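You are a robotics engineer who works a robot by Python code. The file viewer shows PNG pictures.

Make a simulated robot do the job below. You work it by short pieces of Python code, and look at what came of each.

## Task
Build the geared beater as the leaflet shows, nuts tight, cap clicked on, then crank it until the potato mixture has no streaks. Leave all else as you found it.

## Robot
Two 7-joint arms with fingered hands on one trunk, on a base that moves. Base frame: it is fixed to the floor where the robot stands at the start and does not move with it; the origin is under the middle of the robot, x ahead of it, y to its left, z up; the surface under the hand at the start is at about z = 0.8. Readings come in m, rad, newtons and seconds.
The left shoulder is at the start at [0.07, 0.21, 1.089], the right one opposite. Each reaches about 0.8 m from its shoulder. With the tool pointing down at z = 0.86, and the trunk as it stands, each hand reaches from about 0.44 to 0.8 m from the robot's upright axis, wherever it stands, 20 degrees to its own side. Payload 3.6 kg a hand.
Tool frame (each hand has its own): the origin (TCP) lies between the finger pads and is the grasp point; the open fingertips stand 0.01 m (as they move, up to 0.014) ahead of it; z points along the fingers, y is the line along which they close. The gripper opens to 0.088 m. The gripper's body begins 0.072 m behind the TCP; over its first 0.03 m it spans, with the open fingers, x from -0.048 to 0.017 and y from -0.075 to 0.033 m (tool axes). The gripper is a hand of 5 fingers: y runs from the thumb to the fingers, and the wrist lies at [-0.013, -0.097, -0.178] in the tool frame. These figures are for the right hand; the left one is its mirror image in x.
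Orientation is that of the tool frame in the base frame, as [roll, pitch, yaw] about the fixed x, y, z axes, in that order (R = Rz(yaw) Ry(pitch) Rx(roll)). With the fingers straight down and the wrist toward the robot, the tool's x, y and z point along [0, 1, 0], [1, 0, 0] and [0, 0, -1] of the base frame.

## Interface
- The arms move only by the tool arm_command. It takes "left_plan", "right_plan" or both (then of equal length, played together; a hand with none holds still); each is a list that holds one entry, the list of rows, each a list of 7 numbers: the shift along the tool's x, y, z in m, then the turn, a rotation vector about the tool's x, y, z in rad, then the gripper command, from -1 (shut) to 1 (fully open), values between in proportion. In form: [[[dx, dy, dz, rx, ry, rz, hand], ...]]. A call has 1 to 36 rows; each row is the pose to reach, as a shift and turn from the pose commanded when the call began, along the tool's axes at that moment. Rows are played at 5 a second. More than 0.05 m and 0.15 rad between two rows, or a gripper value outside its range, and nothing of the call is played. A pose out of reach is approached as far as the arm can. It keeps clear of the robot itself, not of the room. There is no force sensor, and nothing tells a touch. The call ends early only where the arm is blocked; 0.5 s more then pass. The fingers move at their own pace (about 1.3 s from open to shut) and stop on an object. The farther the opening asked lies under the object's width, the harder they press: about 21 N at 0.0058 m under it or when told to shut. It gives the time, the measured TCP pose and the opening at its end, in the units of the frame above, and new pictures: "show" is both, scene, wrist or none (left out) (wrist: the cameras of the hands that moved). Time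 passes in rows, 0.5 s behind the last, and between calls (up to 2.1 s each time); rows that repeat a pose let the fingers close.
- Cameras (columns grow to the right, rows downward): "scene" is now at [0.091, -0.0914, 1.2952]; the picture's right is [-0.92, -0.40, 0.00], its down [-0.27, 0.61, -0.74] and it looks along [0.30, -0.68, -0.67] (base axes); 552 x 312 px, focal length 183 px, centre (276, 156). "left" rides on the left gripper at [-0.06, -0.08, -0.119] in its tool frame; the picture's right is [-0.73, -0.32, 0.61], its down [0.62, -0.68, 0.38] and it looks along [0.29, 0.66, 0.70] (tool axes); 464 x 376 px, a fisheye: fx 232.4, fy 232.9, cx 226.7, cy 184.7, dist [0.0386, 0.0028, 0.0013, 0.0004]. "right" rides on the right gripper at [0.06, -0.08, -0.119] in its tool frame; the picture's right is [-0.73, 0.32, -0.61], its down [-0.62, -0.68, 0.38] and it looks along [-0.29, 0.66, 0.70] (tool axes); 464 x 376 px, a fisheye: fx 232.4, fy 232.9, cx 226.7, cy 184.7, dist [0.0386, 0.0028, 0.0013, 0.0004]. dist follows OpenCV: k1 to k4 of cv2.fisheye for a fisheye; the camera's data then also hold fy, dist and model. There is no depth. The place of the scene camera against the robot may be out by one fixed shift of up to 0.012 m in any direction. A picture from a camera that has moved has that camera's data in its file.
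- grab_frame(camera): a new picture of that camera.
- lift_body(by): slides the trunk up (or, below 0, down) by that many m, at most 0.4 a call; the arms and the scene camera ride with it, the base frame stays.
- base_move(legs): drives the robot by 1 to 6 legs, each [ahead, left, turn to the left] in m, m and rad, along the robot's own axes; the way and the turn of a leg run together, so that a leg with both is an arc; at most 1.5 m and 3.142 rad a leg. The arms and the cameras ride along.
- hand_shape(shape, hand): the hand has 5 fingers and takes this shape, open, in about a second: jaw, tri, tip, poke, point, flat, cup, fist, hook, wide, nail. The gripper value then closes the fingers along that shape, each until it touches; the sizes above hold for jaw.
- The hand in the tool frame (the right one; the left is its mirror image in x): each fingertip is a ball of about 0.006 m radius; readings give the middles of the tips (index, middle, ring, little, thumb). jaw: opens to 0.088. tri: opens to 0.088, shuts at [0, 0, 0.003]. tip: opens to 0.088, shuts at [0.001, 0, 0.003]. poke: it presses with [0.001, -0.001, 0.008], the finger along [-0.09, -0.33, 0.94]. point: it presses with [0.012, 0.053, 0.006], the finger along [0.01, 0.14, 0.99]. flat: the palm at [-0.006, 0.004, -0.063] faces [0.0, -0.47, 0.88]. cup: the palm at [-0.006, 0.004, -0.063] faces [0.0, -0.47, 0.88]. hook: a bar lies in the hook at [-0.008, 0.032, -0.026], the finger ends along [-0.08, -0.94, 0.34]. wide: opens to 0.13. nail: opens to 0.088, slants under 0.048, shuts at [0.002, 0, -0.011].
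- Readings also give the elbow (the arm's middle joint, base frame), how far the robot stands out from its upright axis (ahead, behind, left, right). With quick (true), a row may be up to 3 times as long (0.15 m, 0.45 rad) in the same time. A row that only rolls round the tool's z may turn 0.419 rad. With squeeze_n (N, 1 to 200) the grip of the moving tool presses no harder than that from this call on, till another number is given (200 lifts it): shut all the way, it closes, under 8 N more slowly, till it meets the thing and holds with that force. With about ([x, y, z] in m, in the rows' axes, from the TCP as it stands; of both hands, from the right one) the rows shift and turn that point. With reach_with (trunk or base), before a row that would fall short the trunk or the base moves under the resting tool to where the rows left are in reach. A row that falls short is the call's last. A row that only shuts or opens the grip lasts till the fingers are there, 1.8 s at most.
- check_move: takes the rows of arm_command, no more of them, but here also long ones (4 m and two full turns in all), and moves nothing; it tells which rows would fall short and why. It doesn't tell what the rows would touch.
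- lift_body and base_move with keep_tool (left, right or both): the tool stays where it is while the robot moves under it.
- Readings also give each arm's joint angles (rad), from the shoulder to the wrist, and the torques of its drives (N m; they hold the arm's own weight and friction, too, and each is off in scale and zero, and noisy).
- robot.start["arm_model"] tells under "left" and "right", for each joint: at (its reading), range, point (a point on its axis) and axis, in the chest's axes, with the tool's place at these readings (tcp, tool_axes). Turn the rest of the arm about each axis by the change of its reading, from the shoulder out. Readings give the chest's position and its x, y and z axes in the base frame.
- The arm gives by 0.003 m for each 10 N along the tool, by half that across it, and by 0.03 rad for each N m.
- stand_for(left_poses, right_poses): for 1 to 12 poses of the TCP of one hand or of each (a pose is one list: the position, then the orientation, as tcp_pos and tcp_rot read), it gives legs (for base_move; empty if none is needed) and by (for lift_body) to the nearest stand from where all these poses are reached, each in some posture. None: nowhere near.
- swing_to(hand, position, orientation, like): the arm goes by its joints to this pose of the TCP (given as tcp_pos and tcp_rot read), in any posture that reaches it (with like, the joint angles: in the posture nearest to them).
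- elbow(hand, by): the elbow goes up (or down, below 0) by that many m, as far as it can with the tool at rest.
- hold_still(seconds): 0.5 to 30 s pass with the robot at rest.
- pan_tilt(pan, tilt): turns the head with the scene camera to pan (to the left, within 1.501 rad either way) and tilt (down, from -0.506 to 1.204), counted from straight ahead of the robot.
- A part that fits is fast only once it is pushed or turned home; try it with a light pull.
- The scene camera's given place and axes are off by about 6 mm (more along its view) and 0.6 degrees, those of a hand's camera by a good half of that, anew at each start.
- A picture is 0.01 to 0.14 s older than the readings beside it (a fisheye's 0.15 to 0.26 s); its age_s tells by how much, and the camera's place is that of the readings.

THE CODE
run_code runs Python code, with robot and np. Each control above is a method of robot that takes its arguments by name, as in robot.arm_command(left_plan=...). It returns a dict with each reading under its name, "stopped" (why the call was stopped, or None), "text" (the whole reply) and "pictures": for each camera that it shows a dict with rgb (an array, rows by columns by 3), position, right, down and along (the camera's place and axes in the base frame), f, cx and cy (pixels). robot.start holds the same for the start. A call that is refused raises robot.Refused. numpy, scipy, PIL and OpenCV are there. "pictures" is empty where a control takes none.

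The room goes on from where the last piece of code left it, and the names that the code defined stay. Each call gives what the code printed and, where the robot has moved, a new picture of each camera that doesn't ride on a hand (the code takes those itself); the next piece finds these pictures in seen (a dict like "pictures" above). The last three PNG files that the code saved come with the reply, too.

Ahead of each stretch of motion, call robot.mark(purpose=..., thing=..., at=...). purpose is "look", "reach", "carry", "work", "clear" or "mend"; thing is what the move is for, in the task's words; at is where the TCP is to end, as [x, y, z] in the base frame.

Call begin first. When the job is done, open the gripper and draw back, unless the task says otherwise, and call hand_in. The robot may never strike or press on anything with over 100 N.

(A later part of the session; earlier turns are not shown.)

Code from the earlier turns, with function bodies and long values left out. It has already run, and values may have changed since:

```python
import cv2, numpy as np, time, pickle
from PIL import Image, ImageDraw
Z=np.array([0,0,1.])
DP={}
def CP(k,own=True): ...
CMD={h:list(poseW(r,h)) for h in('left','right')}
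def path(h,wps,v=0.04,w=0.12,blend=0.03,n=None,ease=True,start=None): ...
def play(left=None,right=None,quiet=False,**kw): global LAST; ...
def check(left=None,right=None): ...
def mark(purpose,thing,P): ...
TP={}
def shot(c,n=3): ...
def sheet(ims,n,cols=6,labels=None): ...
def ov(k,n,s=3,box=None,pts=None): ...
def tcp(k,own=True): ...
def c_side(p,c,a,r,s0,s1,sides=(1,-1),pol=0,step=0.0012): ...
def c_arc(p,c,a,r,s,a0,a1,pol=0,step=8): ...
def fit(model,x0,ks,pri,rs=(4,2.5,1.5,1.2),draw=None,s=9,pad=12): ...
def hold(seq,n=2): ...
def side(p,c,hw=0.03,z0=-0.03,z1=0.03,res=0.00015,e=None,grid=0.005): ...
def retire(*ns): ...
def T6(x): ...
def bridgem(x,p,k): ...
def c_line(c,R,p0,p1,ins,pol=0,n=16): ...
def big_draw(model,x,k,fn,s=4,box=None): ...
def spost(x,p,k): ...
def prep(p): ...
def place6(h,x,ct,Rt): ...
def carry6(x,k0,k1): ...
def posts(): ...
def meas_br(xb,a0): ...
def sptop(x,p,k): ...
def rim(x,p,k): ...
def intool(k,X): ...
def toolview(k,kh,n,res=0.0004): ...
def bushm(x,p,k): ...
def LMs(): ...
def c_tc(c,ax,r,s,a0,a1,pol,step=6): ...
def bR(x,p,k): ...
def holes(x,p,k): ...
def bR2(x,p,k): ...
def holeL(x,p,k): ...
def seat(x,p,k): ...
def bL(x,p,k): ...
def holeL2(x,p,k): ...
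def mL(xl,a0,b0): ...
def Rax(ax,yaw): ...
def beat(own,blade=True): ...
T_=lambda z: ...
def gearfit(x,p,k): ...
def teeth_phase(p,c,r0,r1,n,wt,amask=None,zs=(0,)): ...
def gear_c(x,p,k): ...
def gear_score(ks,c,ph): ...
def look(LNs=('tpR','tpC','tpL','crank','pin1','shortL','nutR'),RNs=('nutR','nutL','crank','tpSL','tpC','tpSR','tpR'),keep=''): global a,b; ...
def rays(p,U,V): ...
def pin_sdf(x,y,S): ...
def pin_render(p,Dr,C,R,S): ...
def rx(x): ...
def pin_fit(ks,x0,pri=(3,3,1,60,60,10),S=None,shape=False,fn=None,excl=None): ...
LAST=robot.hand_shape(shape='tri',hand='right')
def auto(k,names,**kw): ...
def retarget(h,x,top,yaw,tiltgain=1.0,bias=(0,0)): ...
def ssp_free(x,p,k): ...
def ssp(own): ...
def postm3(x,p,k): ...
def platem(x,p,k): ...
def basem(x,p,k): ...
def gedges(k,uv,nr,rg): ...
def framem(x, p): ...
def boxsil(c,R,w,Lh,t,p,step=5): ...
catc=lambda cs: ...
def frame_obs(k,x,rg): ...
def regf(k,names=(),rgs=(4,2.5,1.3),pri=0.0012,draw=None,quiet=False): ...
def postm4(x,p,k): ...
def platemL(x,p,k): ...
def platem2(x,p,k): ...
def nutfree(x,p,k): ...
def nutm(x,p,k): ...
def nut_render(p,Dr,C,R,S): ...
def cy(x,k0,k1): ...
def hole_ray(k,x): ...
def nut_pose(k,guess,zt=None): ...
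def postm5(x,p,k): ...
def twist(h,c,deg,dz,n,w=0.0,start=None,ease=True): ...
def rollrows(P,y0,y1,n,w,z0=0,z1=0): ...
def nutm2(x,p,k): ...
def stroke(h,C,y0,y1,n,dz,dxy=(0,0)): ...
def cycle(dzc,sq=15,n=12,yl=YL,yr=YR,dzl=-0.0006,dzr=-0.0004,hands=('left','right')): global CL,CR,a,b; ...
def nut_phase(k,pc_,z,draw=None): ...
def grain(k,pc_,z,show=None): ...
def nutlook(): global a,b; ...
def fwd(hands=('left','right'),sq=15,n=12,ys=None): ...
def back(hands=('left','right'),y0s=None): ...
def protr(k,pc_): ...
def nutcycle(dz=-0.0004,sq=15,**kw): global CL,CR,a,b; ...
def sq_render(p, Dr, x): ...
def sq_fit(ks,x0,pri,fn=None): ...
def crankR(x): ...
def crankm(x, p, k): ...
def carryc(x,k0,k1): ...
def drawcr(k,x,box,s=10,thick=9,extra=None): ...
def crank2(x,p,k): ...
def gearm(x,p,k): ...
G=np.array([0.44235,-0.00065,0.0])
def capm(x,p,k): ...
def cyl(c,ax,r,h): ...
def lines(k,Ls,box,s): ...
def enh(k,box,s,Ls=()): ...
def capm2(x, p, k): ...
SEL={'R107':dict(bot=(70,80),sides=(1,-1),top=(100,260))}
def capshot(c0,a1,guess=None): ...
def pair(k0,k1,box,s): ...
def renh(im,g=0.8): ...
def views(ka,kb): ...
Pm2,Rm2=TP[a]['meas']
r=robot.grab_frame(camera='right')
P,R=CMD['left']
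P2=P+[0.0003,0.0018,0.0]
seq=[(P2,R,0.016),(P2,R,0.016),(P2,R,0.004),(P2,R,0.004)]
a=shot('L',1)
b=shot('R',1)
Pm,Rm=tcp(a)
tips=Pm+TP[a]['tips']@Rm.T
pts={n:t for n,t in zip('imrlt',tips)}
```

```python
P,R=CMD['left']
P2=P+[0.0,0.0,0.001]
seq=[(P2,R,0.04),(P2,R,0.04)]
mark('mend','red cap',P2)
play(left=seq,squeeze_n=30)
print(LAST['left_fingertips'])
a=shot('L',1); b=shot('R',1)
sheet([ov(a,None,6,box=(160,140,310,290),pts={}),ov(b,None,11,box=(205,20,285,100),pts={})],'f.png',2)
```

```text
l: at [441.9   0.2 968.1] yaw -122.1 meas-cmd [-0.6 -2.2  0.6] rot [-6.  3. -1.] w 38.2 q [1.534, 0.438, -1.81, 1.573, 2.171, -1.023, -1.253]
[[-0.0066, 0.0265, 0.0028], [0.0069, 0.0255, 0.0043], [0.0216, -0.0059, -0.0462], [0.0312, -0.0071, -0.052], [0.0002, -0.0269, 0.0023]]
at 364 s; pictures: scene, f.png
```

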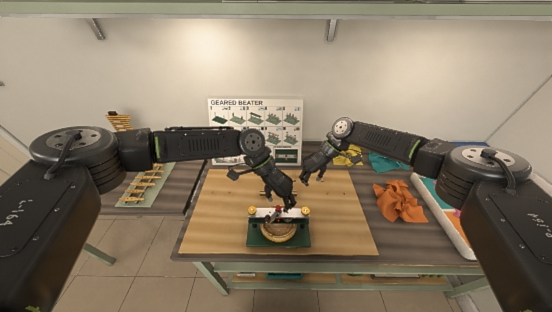

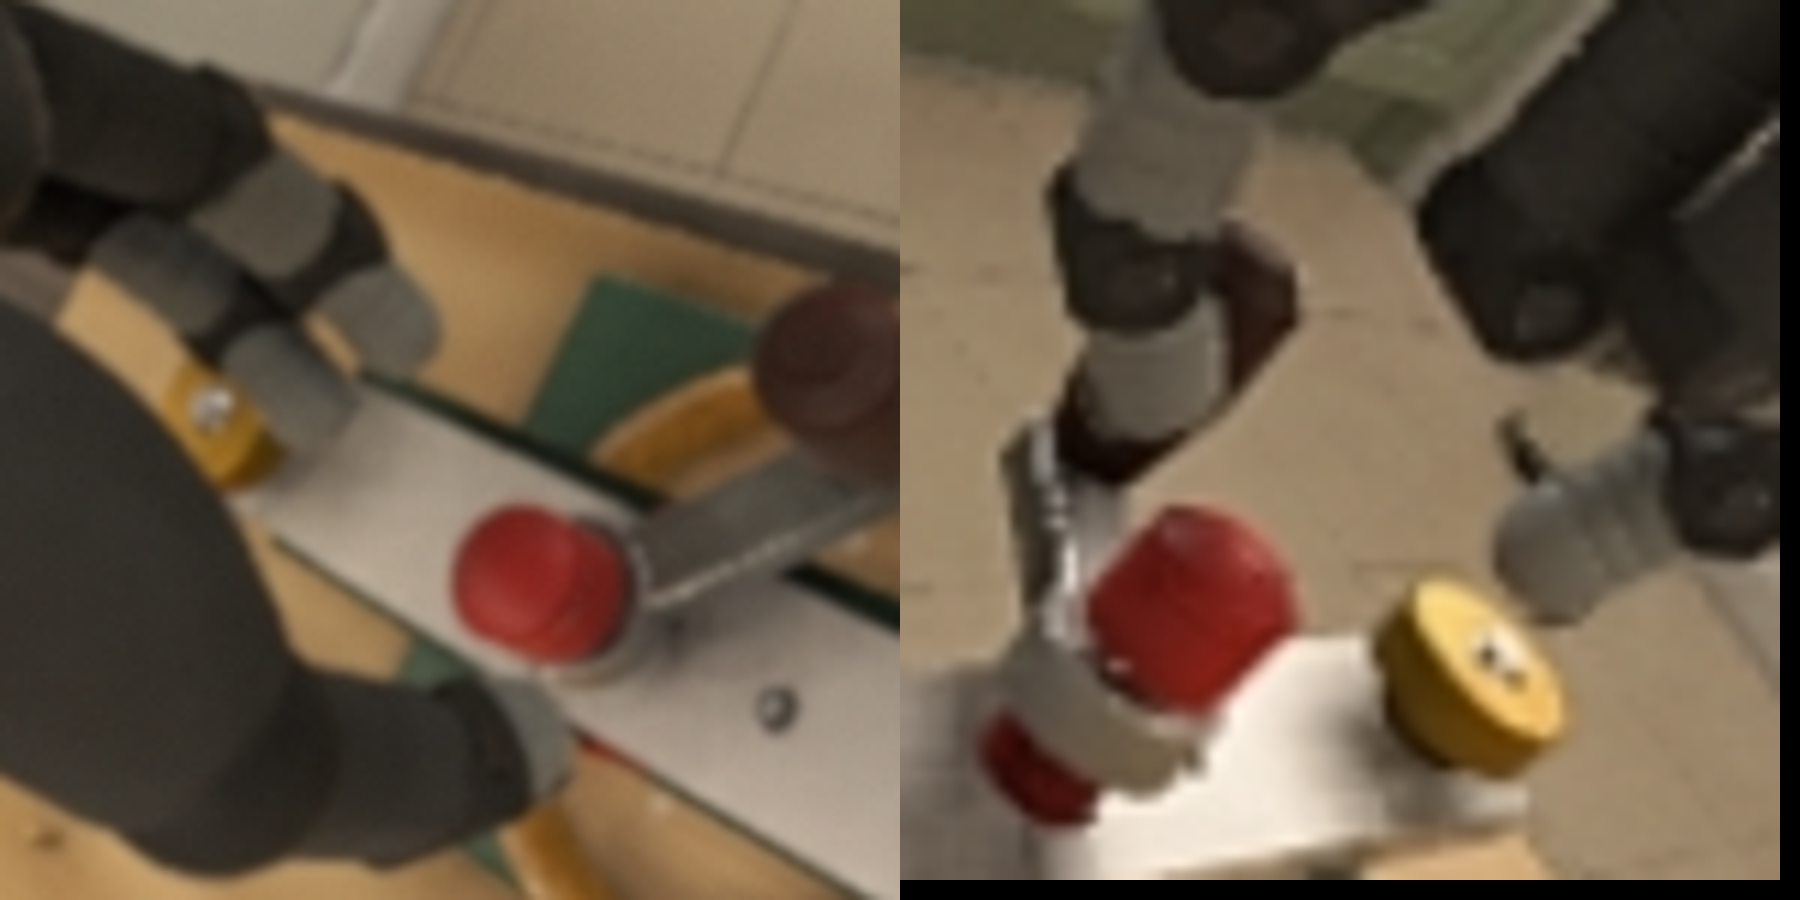

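```python
a=shot('L'); b=shot('R'); regf(a,[],pri=0.0008); DP[b]=DP['R111'].copy(); regf(b,[],pri=0.0008)
SLf=dict(bot=(-80,-60),sides=(1,-1),top=(100,260)); SRf=dict(bot=(60,80),sides=(1,-1),top=(100,260))
SEL[a]=SLf; SEL[b]=SRf; ims=[]
xb=fit(capm2,[441.7,0.3,936.2,0,0,9.08,11.45,4.25],[a,b],[3,3,3,60,60,.1,.1,.1],rs=(2,1.5,1.2),draw=ims,s=14); sheet(ims,'f.png',2)
abef,bbef=a,b
P,R=CMD['left']; print(P,tcp(a)[0])
Q=P+[0.0005,0.0012,0]
seq=[(np.r_[Q[:2],z],R,w) for z,w in((0.9665,0.012),(0.9650,0.0035),(0.9635,0.0035),(0.960,0.0035),(0.9565,0.0035),(0.953,0.0035),(0.9505,0.0035))]
mark('work','red cap',seq[-1][0])
play(left=seq,squeeze_n=30)
print(LAST['left_fingertips'],LAST['left_joint torques'])
a=shot('L',1); b=shot('R',1); regf(a,[],pri=0.0008); DP[b]=DP['R111'].copy(); regf(b,[],pri=0.0008)
views([abef,a],[bbef,b])
```

```text
regf L117 70 0 [ 1.   0.8 -0.7  1.  -0.2 -0.9] sd [0.4 0.5 0.5 1.9 1.4 1.5] med 0.12
regf R122 68 0 [ 1.  -0.3  1.6 -1.   1.8 -1.6] sd [0.7 0.8 0.7 1.9 2.4 1.7] med 0.16
  x [442.     1.23 936.12 -22.37 -38.9    9.08  11.46   4.24] sd [ 0.19  0.31  0.19 49.82 25.86  0.07  0.1   0.1 ] med 0.11 n 73/74
[0.4424 0.0024 0.9675] [0.4412 0.0006 0.967 ]
l: at [441.    0.8 955. ] yaw -122.0 meas-cmd [-1.9 -2.9  4.5] rot [-8.  3.  0.] w 10.1 q [1.503, 0.433, -1.81, 1.552, 2.157, -1.014, -1.274]
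[[-0.0068, 0.0078, 0.0023], [0.0076, 0.0064, 0.0011], [0.0205, -0.0064, -0.0496], [0.0306, -0.006, -0.0536], [-0.0005, -0.0067, 0.0007]] [11.28, 1.87, 1.98, -0.44, -0.73, -0.5, 0.0]
regf L118 76 0 [ 1.2  0.4 -0.9  0.  -0.4  0.2] sd [0.4 0.4 0.4 1.4 1.4 1.2] med 0.11
regf R123 69 0 [ 1.3 -0.4  1.3 -2.9  0.8 -2.6] sd [0.6 0.8 0.9 3.2 1.8 1.9] med 0.15
at 366 s; pictures: scene, f.png, g.png
```

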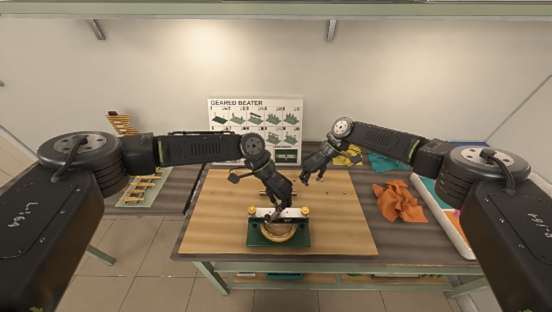

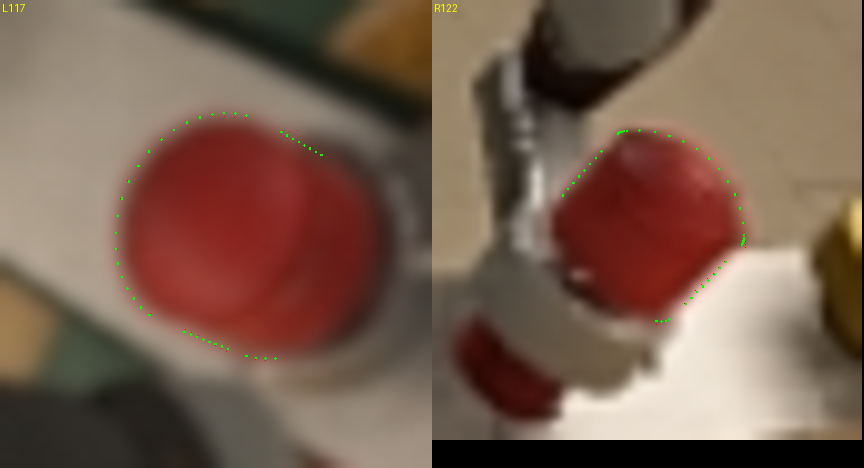

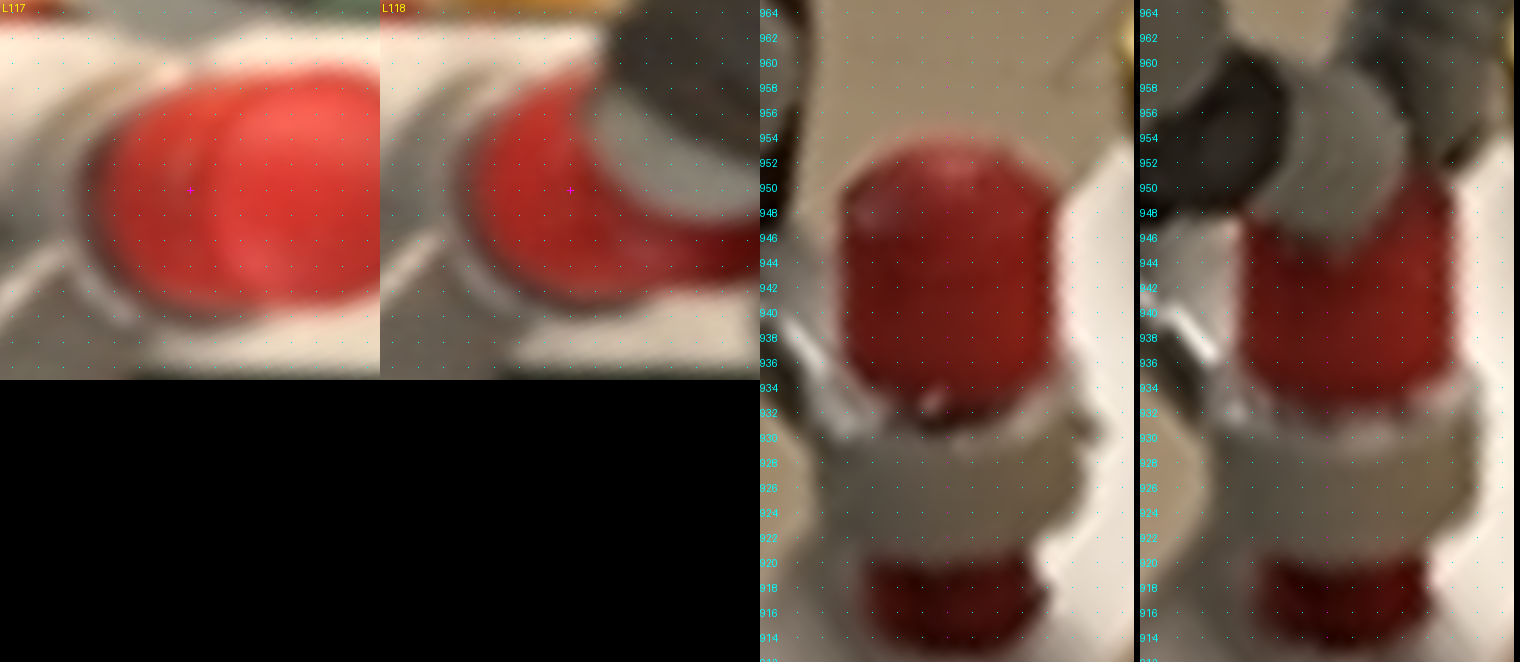

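```python
P,R=CMD['left']
seq=[(P+[0.0,0.0,-z],R,0.0035) for z in(0.002,0.004,0.0045)]
mark('work','red cap',seq[-1][0])
play(left=seq,squeeze_n=30)
print(LAST['left_fingertips'],LAST['left_joint torques'])
a1,b1=a,b
a=shot('L',1); b=shot('R',1); regf(a,[],pri=0.0008); DP[b]=DP['R111'].copy(); regf(b,[],pri=0.0008)
views([a1,a],[b1,b])
```

```text
l: at [441.7   0.5 953. ] yaw -122.0 meas-cmd [-1.3 -3.2  7. ] rot [-10.   3.   0.] w 10.5 q [1.496, 0.431, -1.808, 1.546, 2.155, -1.014, -1.279]
[[-0.0068, 0.0078, 0.0023], [0.0083, 0.0067, 0.001], [0.0206, -0.0046, -0.0493], [0.0306, -0.006, -0.0536], [-0.0005, -0.0067, 0.0007]] [8.26, 2.62, -0.86, -0.33, -1.26, -0.81, 0.06]
regf L119 78 0 [-0.6  0.4 -0.6  0.6  0.8 -0.5] sd [0.4 0.4 0.4 1.6 1.5 1.2] med 0.14
regf R124 76 0 [ 1.3 -0.4  1.1 -2.5  1.6 -3.1] sd [0.7 0.7 0.8 2.8 2.1 1.9] med 0.16
at 367 s; pictures: scene, g.png
```

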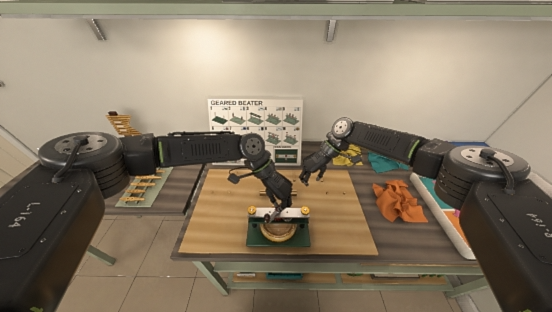

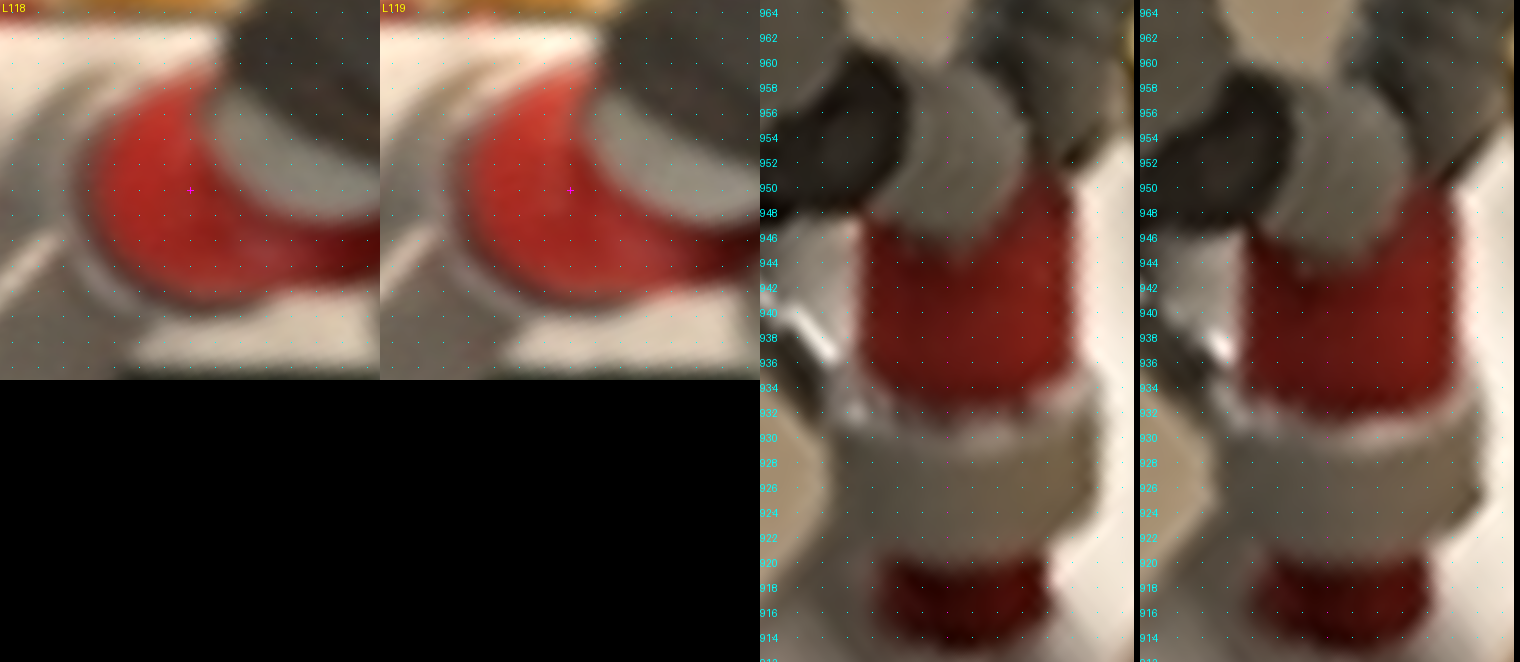

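```python
P,R=CMD['left']
seq=[(P+[0.0,0.0,-z],R,0.0035) for z in(0.002,0.0035)]
mark('work','red cap',seq[-1][0])
play(left=seq,squeeze_n=30)
print(LAST['left_fingertips'],LAST['left_joint torques'])
a1,b1=a,b
a=shot('L',1); b=shot('R',1); regf(a,[],pri=0.0008); DP[b]=DP['R111'].copy(); regf(b,[],pri=0.0008)
views([a1,a],[b1,b])
```

```text
l: at [441.6   0.4 952.8] yaw -122.0 meas-cmd [-1.3 -3.3 10.3] rot [-11.   1.   0.] w 10.9 q [1.496, 0.431, -1.806, 1.545, 2.152, -1.012, -1.279]
[[-0.0068, 0.0078, 0.0023], [0.0077, 0.0073, -0.0007], [0.0206, -0.0046, -0.0493], [0.0306, -0.006, -0.0536], [-0.0005, -0.0067, 0.0007]] [5.31, 1.86, -3.37, -0.77, -1.68, -1.05, -0.09]
regf L120 75 0 [-0.5  0.6 -0.7  0.3  0.7 -0.7] sd [0.4 0.4 0.4 1.5 1.5 1.3] med 0.12
regf R125 77 0 [ 2.   0.   1.  -0.9  1.8 -1.6] sd [0.7 0.6 0.6 1.8 2.3 1.7] med 0.17
at 367 s; pictures: scene, g.png
```

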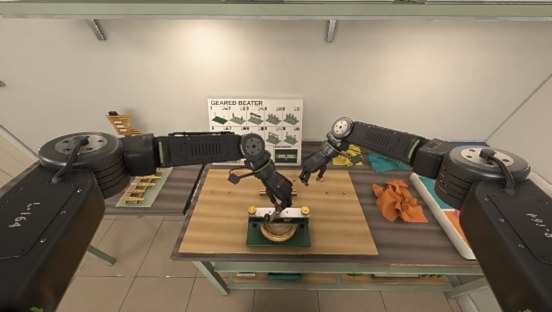

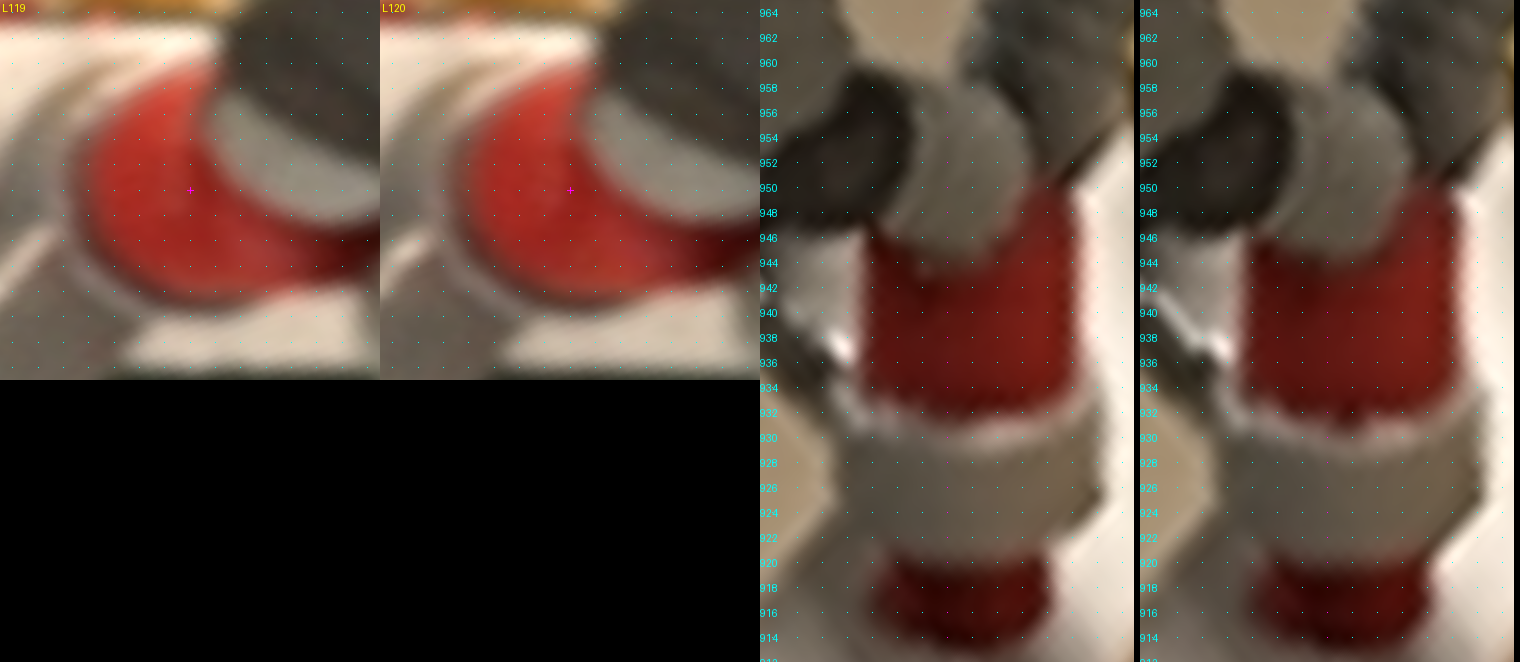

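```python
P,R=CMD['left']
Q=np.array([0.4430,0.0018,0.9450])
seq=[(np.r_[P[:2],0.951],R,0.0035),(np.r_[Q[:2],0.9575],R,0.008),(np.r_[Q[:2],0.9580],R,0.026),(np.r_[Q[:2],0.954],R,0.026),(np.r_[Q[:2],0.948],R,0.026),(Q,R,0.024)]
mark('reach','red cap',Q)
play(left=seq,squeeze_n=10)
a=shot('L'); b=shot('R'); regf(a,[],pri=0.0008); DP[b]=DP['R111'].copy(); regf(b,[],pri=0.0008)
print(tcp(a)[0])
SEL[a]=dict(bot=(40,80),sides=(1,),top=(100,250)); SEL[b]=dict(bot=(50,80),sides=(1,),top=(100,240)); ims=[]
xh=fit(capm2,[442.3,0.5,934.3,0,0,9.08,11.45,4.25],[a,b],[3,3,3,30,30,.1,.1,.1],rs=(2,1.5,1.2),draw=ims,s=14); sheet(ims,'f.png',2)
views([abef,a],[bbef,b])
```

```text
l: at [443.5  -0.5 945.1] yaw -122.0 meas-cmd [ 0.5 -2.3  0.1] rot [-5.  3. -0.] w 23.8 q [1.487, 0.421, -1.824, 1.536, 2.152, -1.0, -1.286]
regf L121 71 0 [ 1.3  0.7  0.3  0.1 -0.  -1. ] sd [0.3 0.4 0.4 1.4 1.4 1.5] med 0.11
regf R126 71 0 [ 0.7  0.   1.2 -1.1  1.9 -1.7] sd [0.7 0.6 0.7 2.  2.3 1.7] med 0.17
[0.4424 0.0001 0.946 ]
  x [441.87   1.29 935.11  -2.06 -27.74   9.03  11.42   4.24] sd [ 0.16  0.2   0.16 28.31 21.48  0.06  0.1   0.1 ] med 0.12 n 60/61
at 370 s; pictures: scene, f.png, g.png
```

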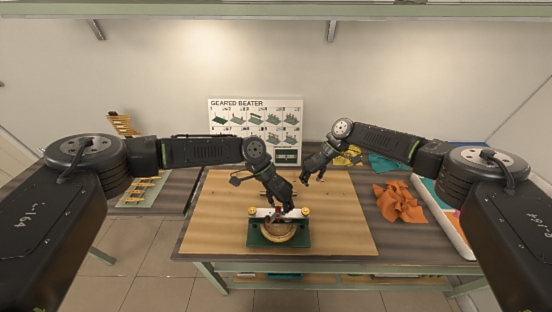

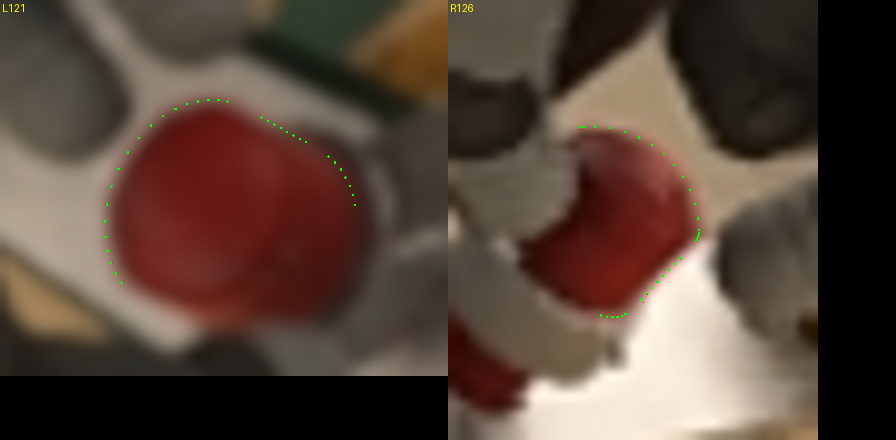

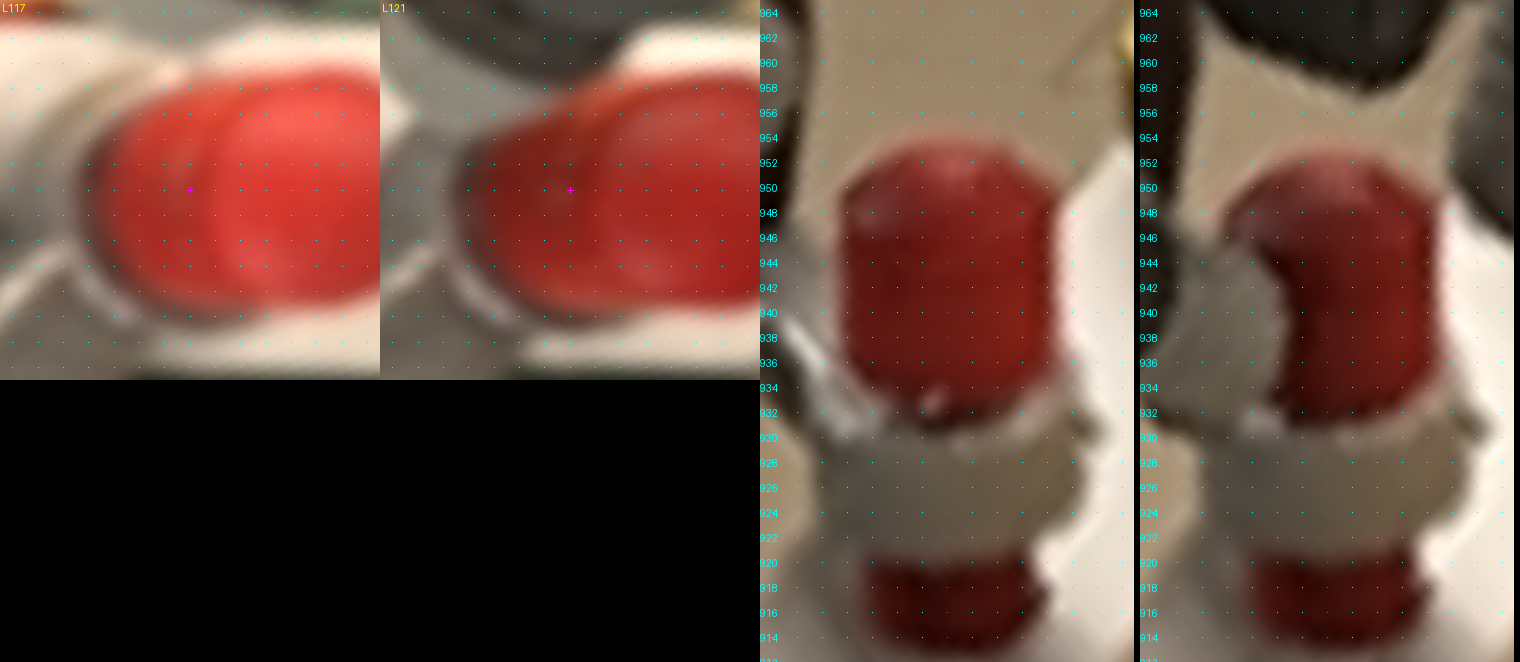

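```python
P,R=CMD['left']
Q=P+[-0.0005,0.0006,-0.0005]
seq=[(Q,R,0.0),(Q,R,0.0),(Q,R,0.0)]+[(Q+[0,0,z],R,0.0) for z in(0.0015,0.003,0.0045)]
mark('work','red cap',seq[-1][0])
play(left=seq,squeeze_n=2)
print(LAST['left_fingertips'],LAST['left_joint torques'])
a1,b1=a,b
a=shot('L',1); b=shot('R',1); regf(a,[],pri=0.0008); DP[b]=DP['R111'].copy(); regf(b,[],pri=0.0008)
views([a1,a],[b1,b]); print(tcp(a)[0])
sheet(pair(b1,b,(190,35,280,125),7),'f.png',3)
```

```text
l: at [442.    0.3 948.6] yaw -122.0 meas-cmd [-0.5 -2.1 -0.4] rot [-4.  5. -0.] w 10.8 q [1.492, 0.424, -1.82, 1.545, 2.15, -1.004, -1.279]
[[-0.0071, 0.0121, 0.0025], [0.0067, 0.0118, 0.004], [0.0201, -0.0054, -0.0485], [0.0298, -0.0063, -0.0537], [0.0001, -0.0125, 0.0027]] [15.79, 1.0, 7.06, 0.97, 0.65, 0.04, 0.13]
regf L122 79 0 [ 0.7  0.  -2.1 -0.5 -0.7 -1.4] sd [0.4 0.4 0.4 1.5 1.5 1.5] med 0.11
regf R127 65 0 [ 0.9 -0.4  1.4 -1.8  1.7 -1. ] sd [0.7 0.9 0.8 2.5 2.4 1.6] med 0.18
[ 0.4424 -0.      0.9467]
at 372 s; pictures: scene, g.png, f.png
```

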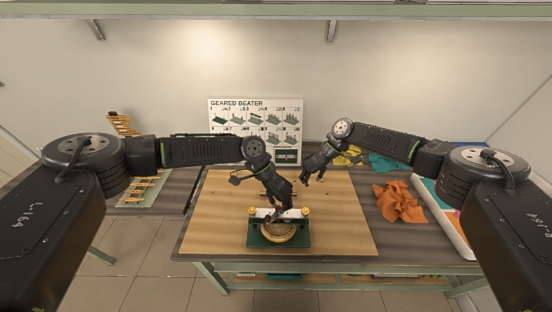

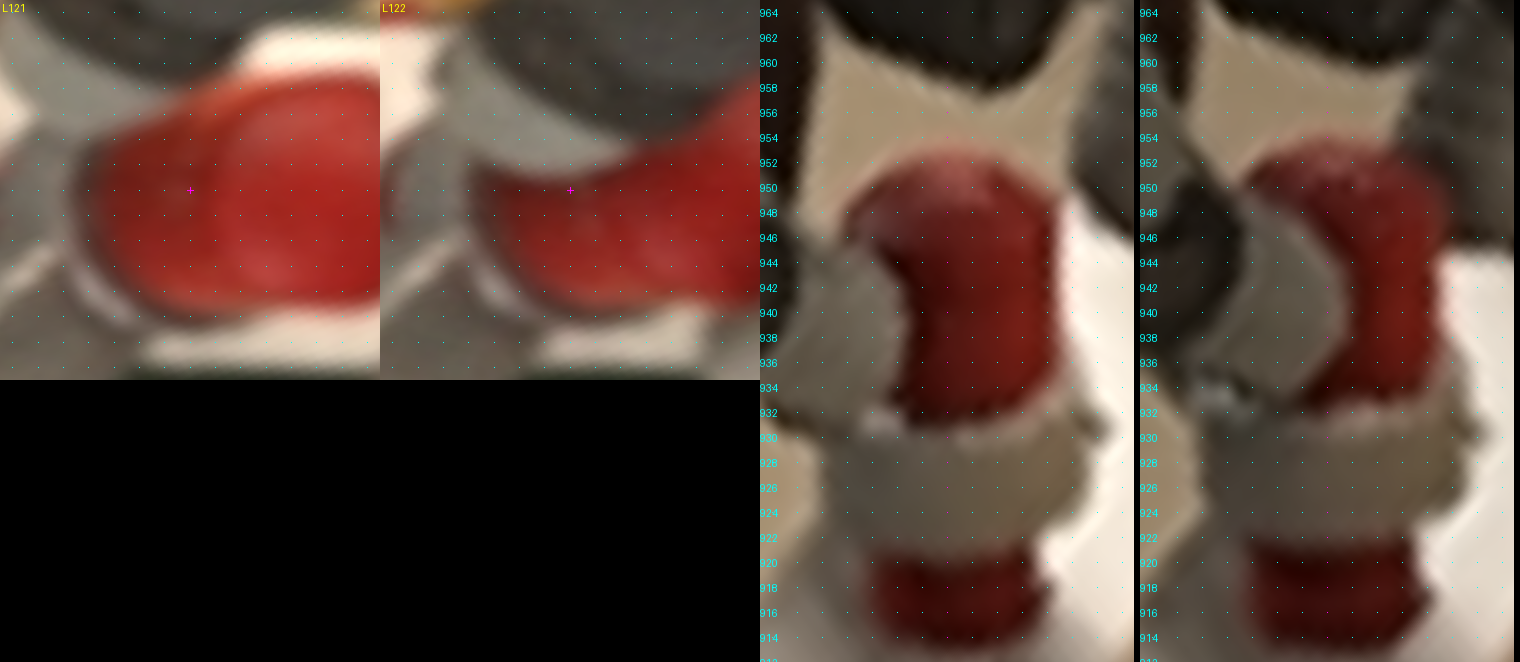

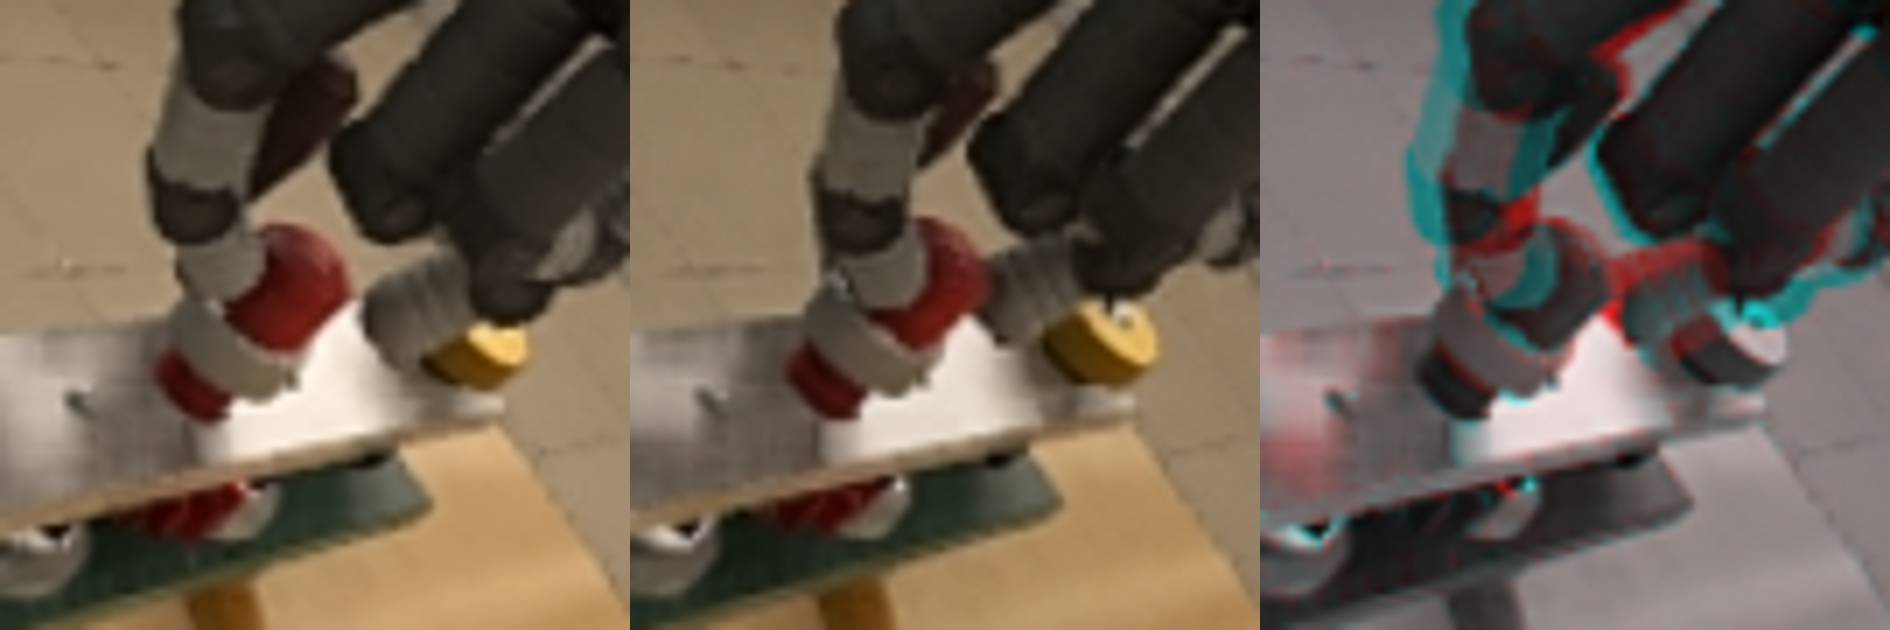

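```python
def knobm(x,p,k):
    c=x[:3]*1e-3; r=x[3]*1e-3
    s=KSEL.get(k,dict(sides=(1,-1),arcs=[(100,135),(225,260)]))
    out=c_side(p,c,Z,r,-0.008,0,sides=s['sides'],pol=0,step=0.001)
    for a0,a1_ in s['arcs']: out+=c_arc(p,c,Z,r,0,a0,a1_,0,step=6)
    return out
KSEL={}
ims=[]
kn=fit(knobm,[407,29.5,961,8.9],['L117','R118','L121'],[3,3,2,.3],rs=(3,2,1.2),draw=ims,s=10); sheet(ims,'f.png',3)
v=kn[:2]-G[:2]*1e3; print(np.hypot(*v),np.degrees(np.arctan2(v[1],v[0])))
print([j['range'] for j in robot.start['arm_model']['left']['joints']] if 'joints' in robot.start['arm_model']['left'] else robot.start['arm_model']['left'])
```

```text
x [405.67  29.57 957.93   8.28] sd [0.1  0.4  0.41 0.13] med 0.37 n 37/47
47.522784245657974 140.51783239784356
{'at': [2.22303, 0.06615, -1.73748, 1.32697, 1.6174, -1.41005, 1.25716], 'range': [[-1.15192, 2.96706], [-0.40143, 2.56563], [-2.56563, 2.56563], [0.03491, 2.51327], [-2.86234, 2.86234], [-1.41372, 1.41372], [-3.00197, 3.00197]], 'point': [[0.0681, 0.1444, 0.0], [0.0681, 0.2123, -0.0001], [0.1409, 0.2185, 0.0557], [0.3154, 0.2043, 0.1834], [0.3684, 0.1256, 0.2067], [0.4356, -0.0603, 0.2184], [0.4688, -0.0604, 0.1745]], 'axis': [[0.0, -1.0, 0.0019], [-0.6084, 0.0015, 0.7936], [-0.7919, -0.0672, -0.607], [0.5913, 0.1641, -0.7896], [-0.3394, 0.9388, -0.059], [-0.7583, -0.3102, -0.5734], [-0.6037, 0.0022, 0.7972]], 'slides': [False, False, False, False, False, False, False], 'tcp': [0.5329, -0.0734, 0.0408], 'tool_axes': [[0.0, 1.0, -0.0028], [1.0, 0.0, 0.0024], [0.0024, -0.0028, -1.0]], 'ax': array([[ 0.    , -1.    ,  0.0019],
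       [-0.6084,  0.0015,  0.7936],
       [-0.7919, -0.0672, -0.607 ],
       [ 0.5913,  0.1641, -0.7896],
       [-0.3394,  0.9388, -0.059 ],
       [-0.7583, -0.3102, -0.5734],
       [-0.6037,  0.0022,  0.7972]]), 'pt': array([[ 0.0681,  0.1444,  0.    ],
       [ 0.0681,  0.2123, -0.0001],
       [ 0.1409,  0.2185,  0.0557],
       [ 0.3154,  0.2043,  0.1834],
       [ 0.3684,  0.1256,  0.2067],
       [ 0.4356, -0.0603,  0.2184],
       [ 0.4688, -0.0604,  0.1745]]), 'rg': array([[-1.1519,  2.9671],
       [-0.4014,  2.5656],
       [-2.5656,  2.5656],
       [ 0.0349,  2.5133],
       [-2.8623,  2.8623],
       [-1.4137,  1.4137],
       [-3.002 ,  3.002 ]])}
at 372 s; pictures: f.png
```

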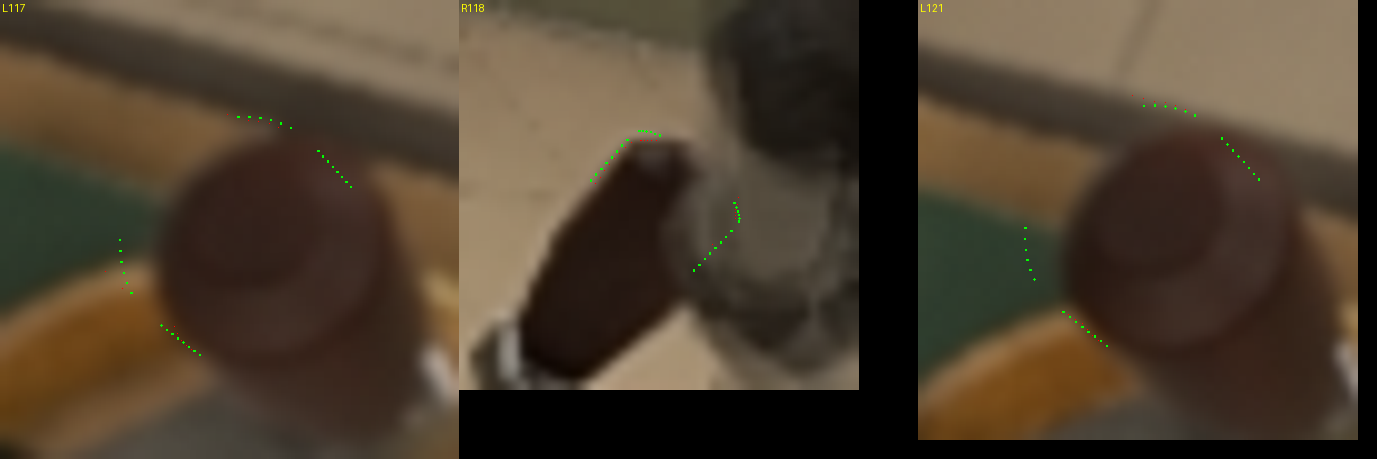

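```python
ims=[]
kn=fit(knobm,[405.6,31,956,8.8],['L106','R110'],[3,3,3,.3],rs=(3,2,1.2),draw=ims,s=10)
v=kn[:2]-G[:2]*1e3; print(np.hypot(*v),np.degrees(np.arctan2(v[1],v[0])))
kn2=fit(knobm,kn,['L121'],[3,3,.05,.05],rs=(3,2,1.2),draw=ims,s=10)
v=kn2[:2]-G[:2]*1e3; print(np.hypot(*v),np.degrees(np.arctan2(v[1],v[0])))
sheet(ims,'f.png',3)
sheet([side(CP(k),kn[:3]*1e-3,hw=0.02,z0=-0.04,z1=0.02,res=0.0001) for k in('R110','L106','R109')],'g.png',3)
```

```text
x [405.73  31.91 955.85   8.86] sd [0.11 0.2  0.26 0.12] med 0.11 n 43/43
49.002994511848684 138.36546517236198
  x [405.62  32.06 955.85   8.89] sd [0.13 0.27 0.05 0.05] med 0.30 n 19/20
49.18707039392191 138.31033842702627
at 372 s; pictures: f.png, g.png
```

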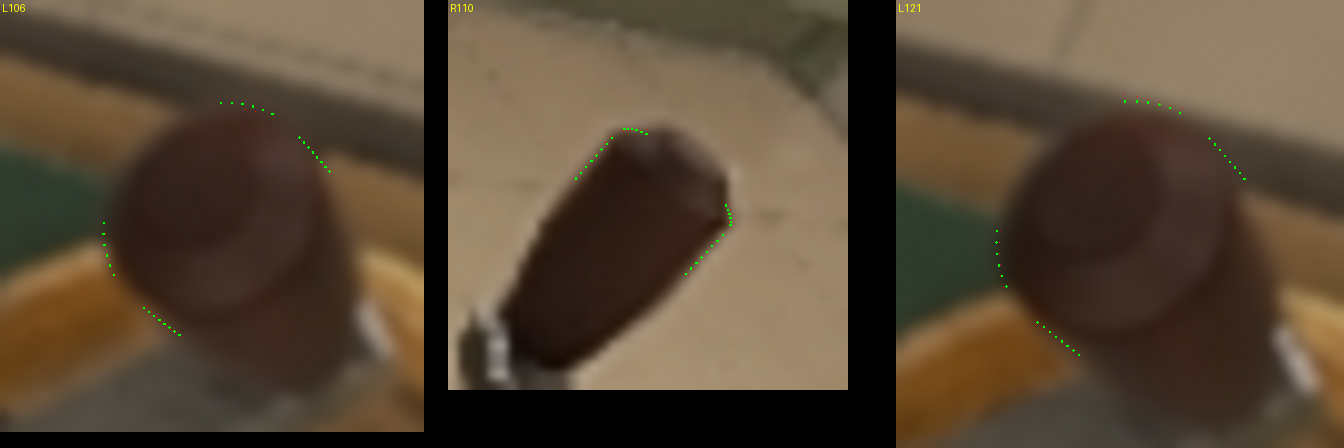

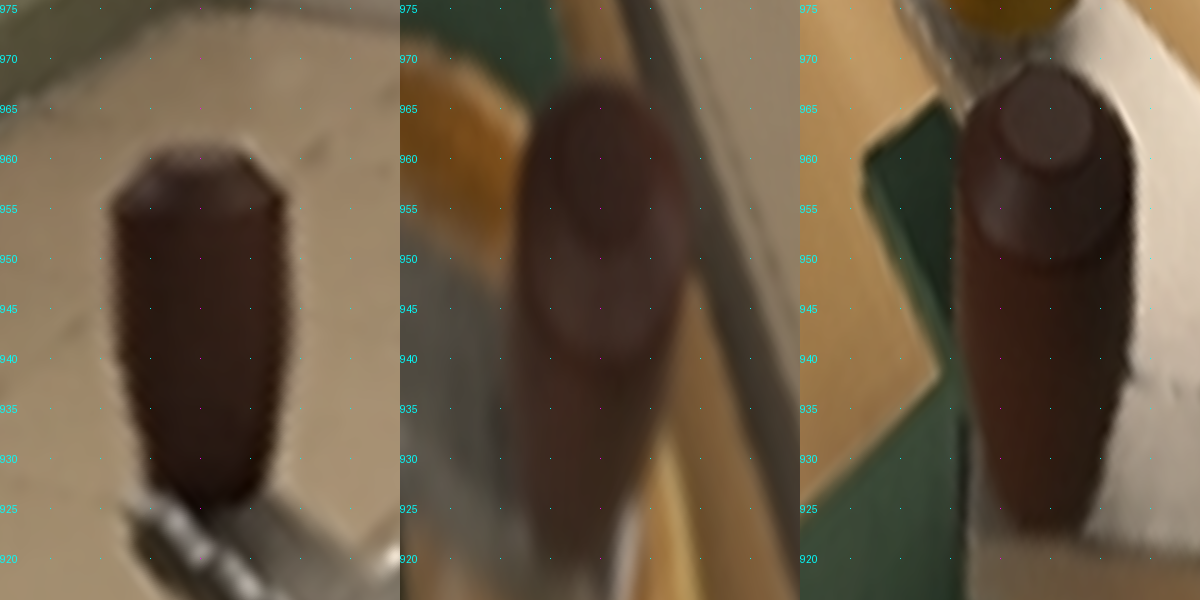

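```python
P,R=CMD['left']; offL=np.array([0.0003,0.0018,0.0])   # cmd - actual
K0=np.array([0.4060,0.0316,0.9530]); Q=K0+offL
sl=[(P+[0,0,-0.003],R,0.022),(P+[0,0,-0.002],R,0.034)]
sl+=path('left',[(Q,R,0.034)],v=0.014,start=sl[-1])
PR,RR=CMD['right']
sr=path('right',[(PR+[0.038,-0.035,-0.012],RR,0.032)],n=len(sl))
print(len(sl)); c=check(left=sl,right=sr)
mark('reach','crank knob',K0)
play(left=hold(sl,1),right=hold(sr,1),squeeze_n=10)
a=shot('L'); b=shot('R'); regf(a,[],pri=0.0008); regf(b,[],pri=0.0008)
ims=[]
kn3=fit(knobm,kn,[a],[3,3,.5,.05],rs=(3,2,1.2),draw=ims,s=10); print(intool(a,kn3[:3]*1e-3),tcp(a)[0])
ov(a,'l.png',3,pts={'k':kn3[:3]*1e-3}); ov(b,'r.png',3,pts={'k':kn3[:3]*1e-3})
```

```text
7
every row is in reach
left fingertips at the last pose, as now bent (base frame): [[0.254, -0.466, 0.95], [0.263, -0.477, 0.95], [0.285, -0.477, 1.002], [0.291, -0.483, 1.008], [0.278, -0.456, 0.95]]
right fingertips at the last pose, as now bent (base frame): [[0.374, -0.679, 0.919], [0.388, -0.678, 0.919], [0.402, -0.706, 0.969], [0.411, -0.706, 0.975], [0.382, -0.722, 0.92]]
l: at [406.   33.8 952.9] yaw -122.0 meas-cmd [-0.3  0.4 -0.1] rot [-5.  3. -0.] w 32.9 q [1.543, 0.569, -1.871, 1.766, 2.122, -0.942, -1.223]
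r: at [ 594.3 -151.9  920.9] yaw 111.9 meas-cmd [ 1.3 -1.9 -2.1] rot [ 3. -1. -1.] w 32.5 q [1.375, 0.387, -1.705, 0.672, 2.276, -1.4, -1.803]
regf L123 68 0 [ 0.7  0.8 -0.7  1.  -1.7  0. ] sd [0.5 0.5 0.6 2.1 2.2 1.3] med 0.13
regf R128 72 0 [ 2.2 -0.4  1.6 -1.3  0.8 -0.5] sd [0.6 0.8 0.7 2.1 1.8 1.4] med 0.18
  x [406.14  32.53 955.71   8.84] sd [0.12 0.53 0.47 0.05] med 0.24 n 20/23
[ 1.1 -0.5 -1.8] [0.4049 0.0327 0.9539]
at 374 s; pictures: scene, l.png, r.png
```

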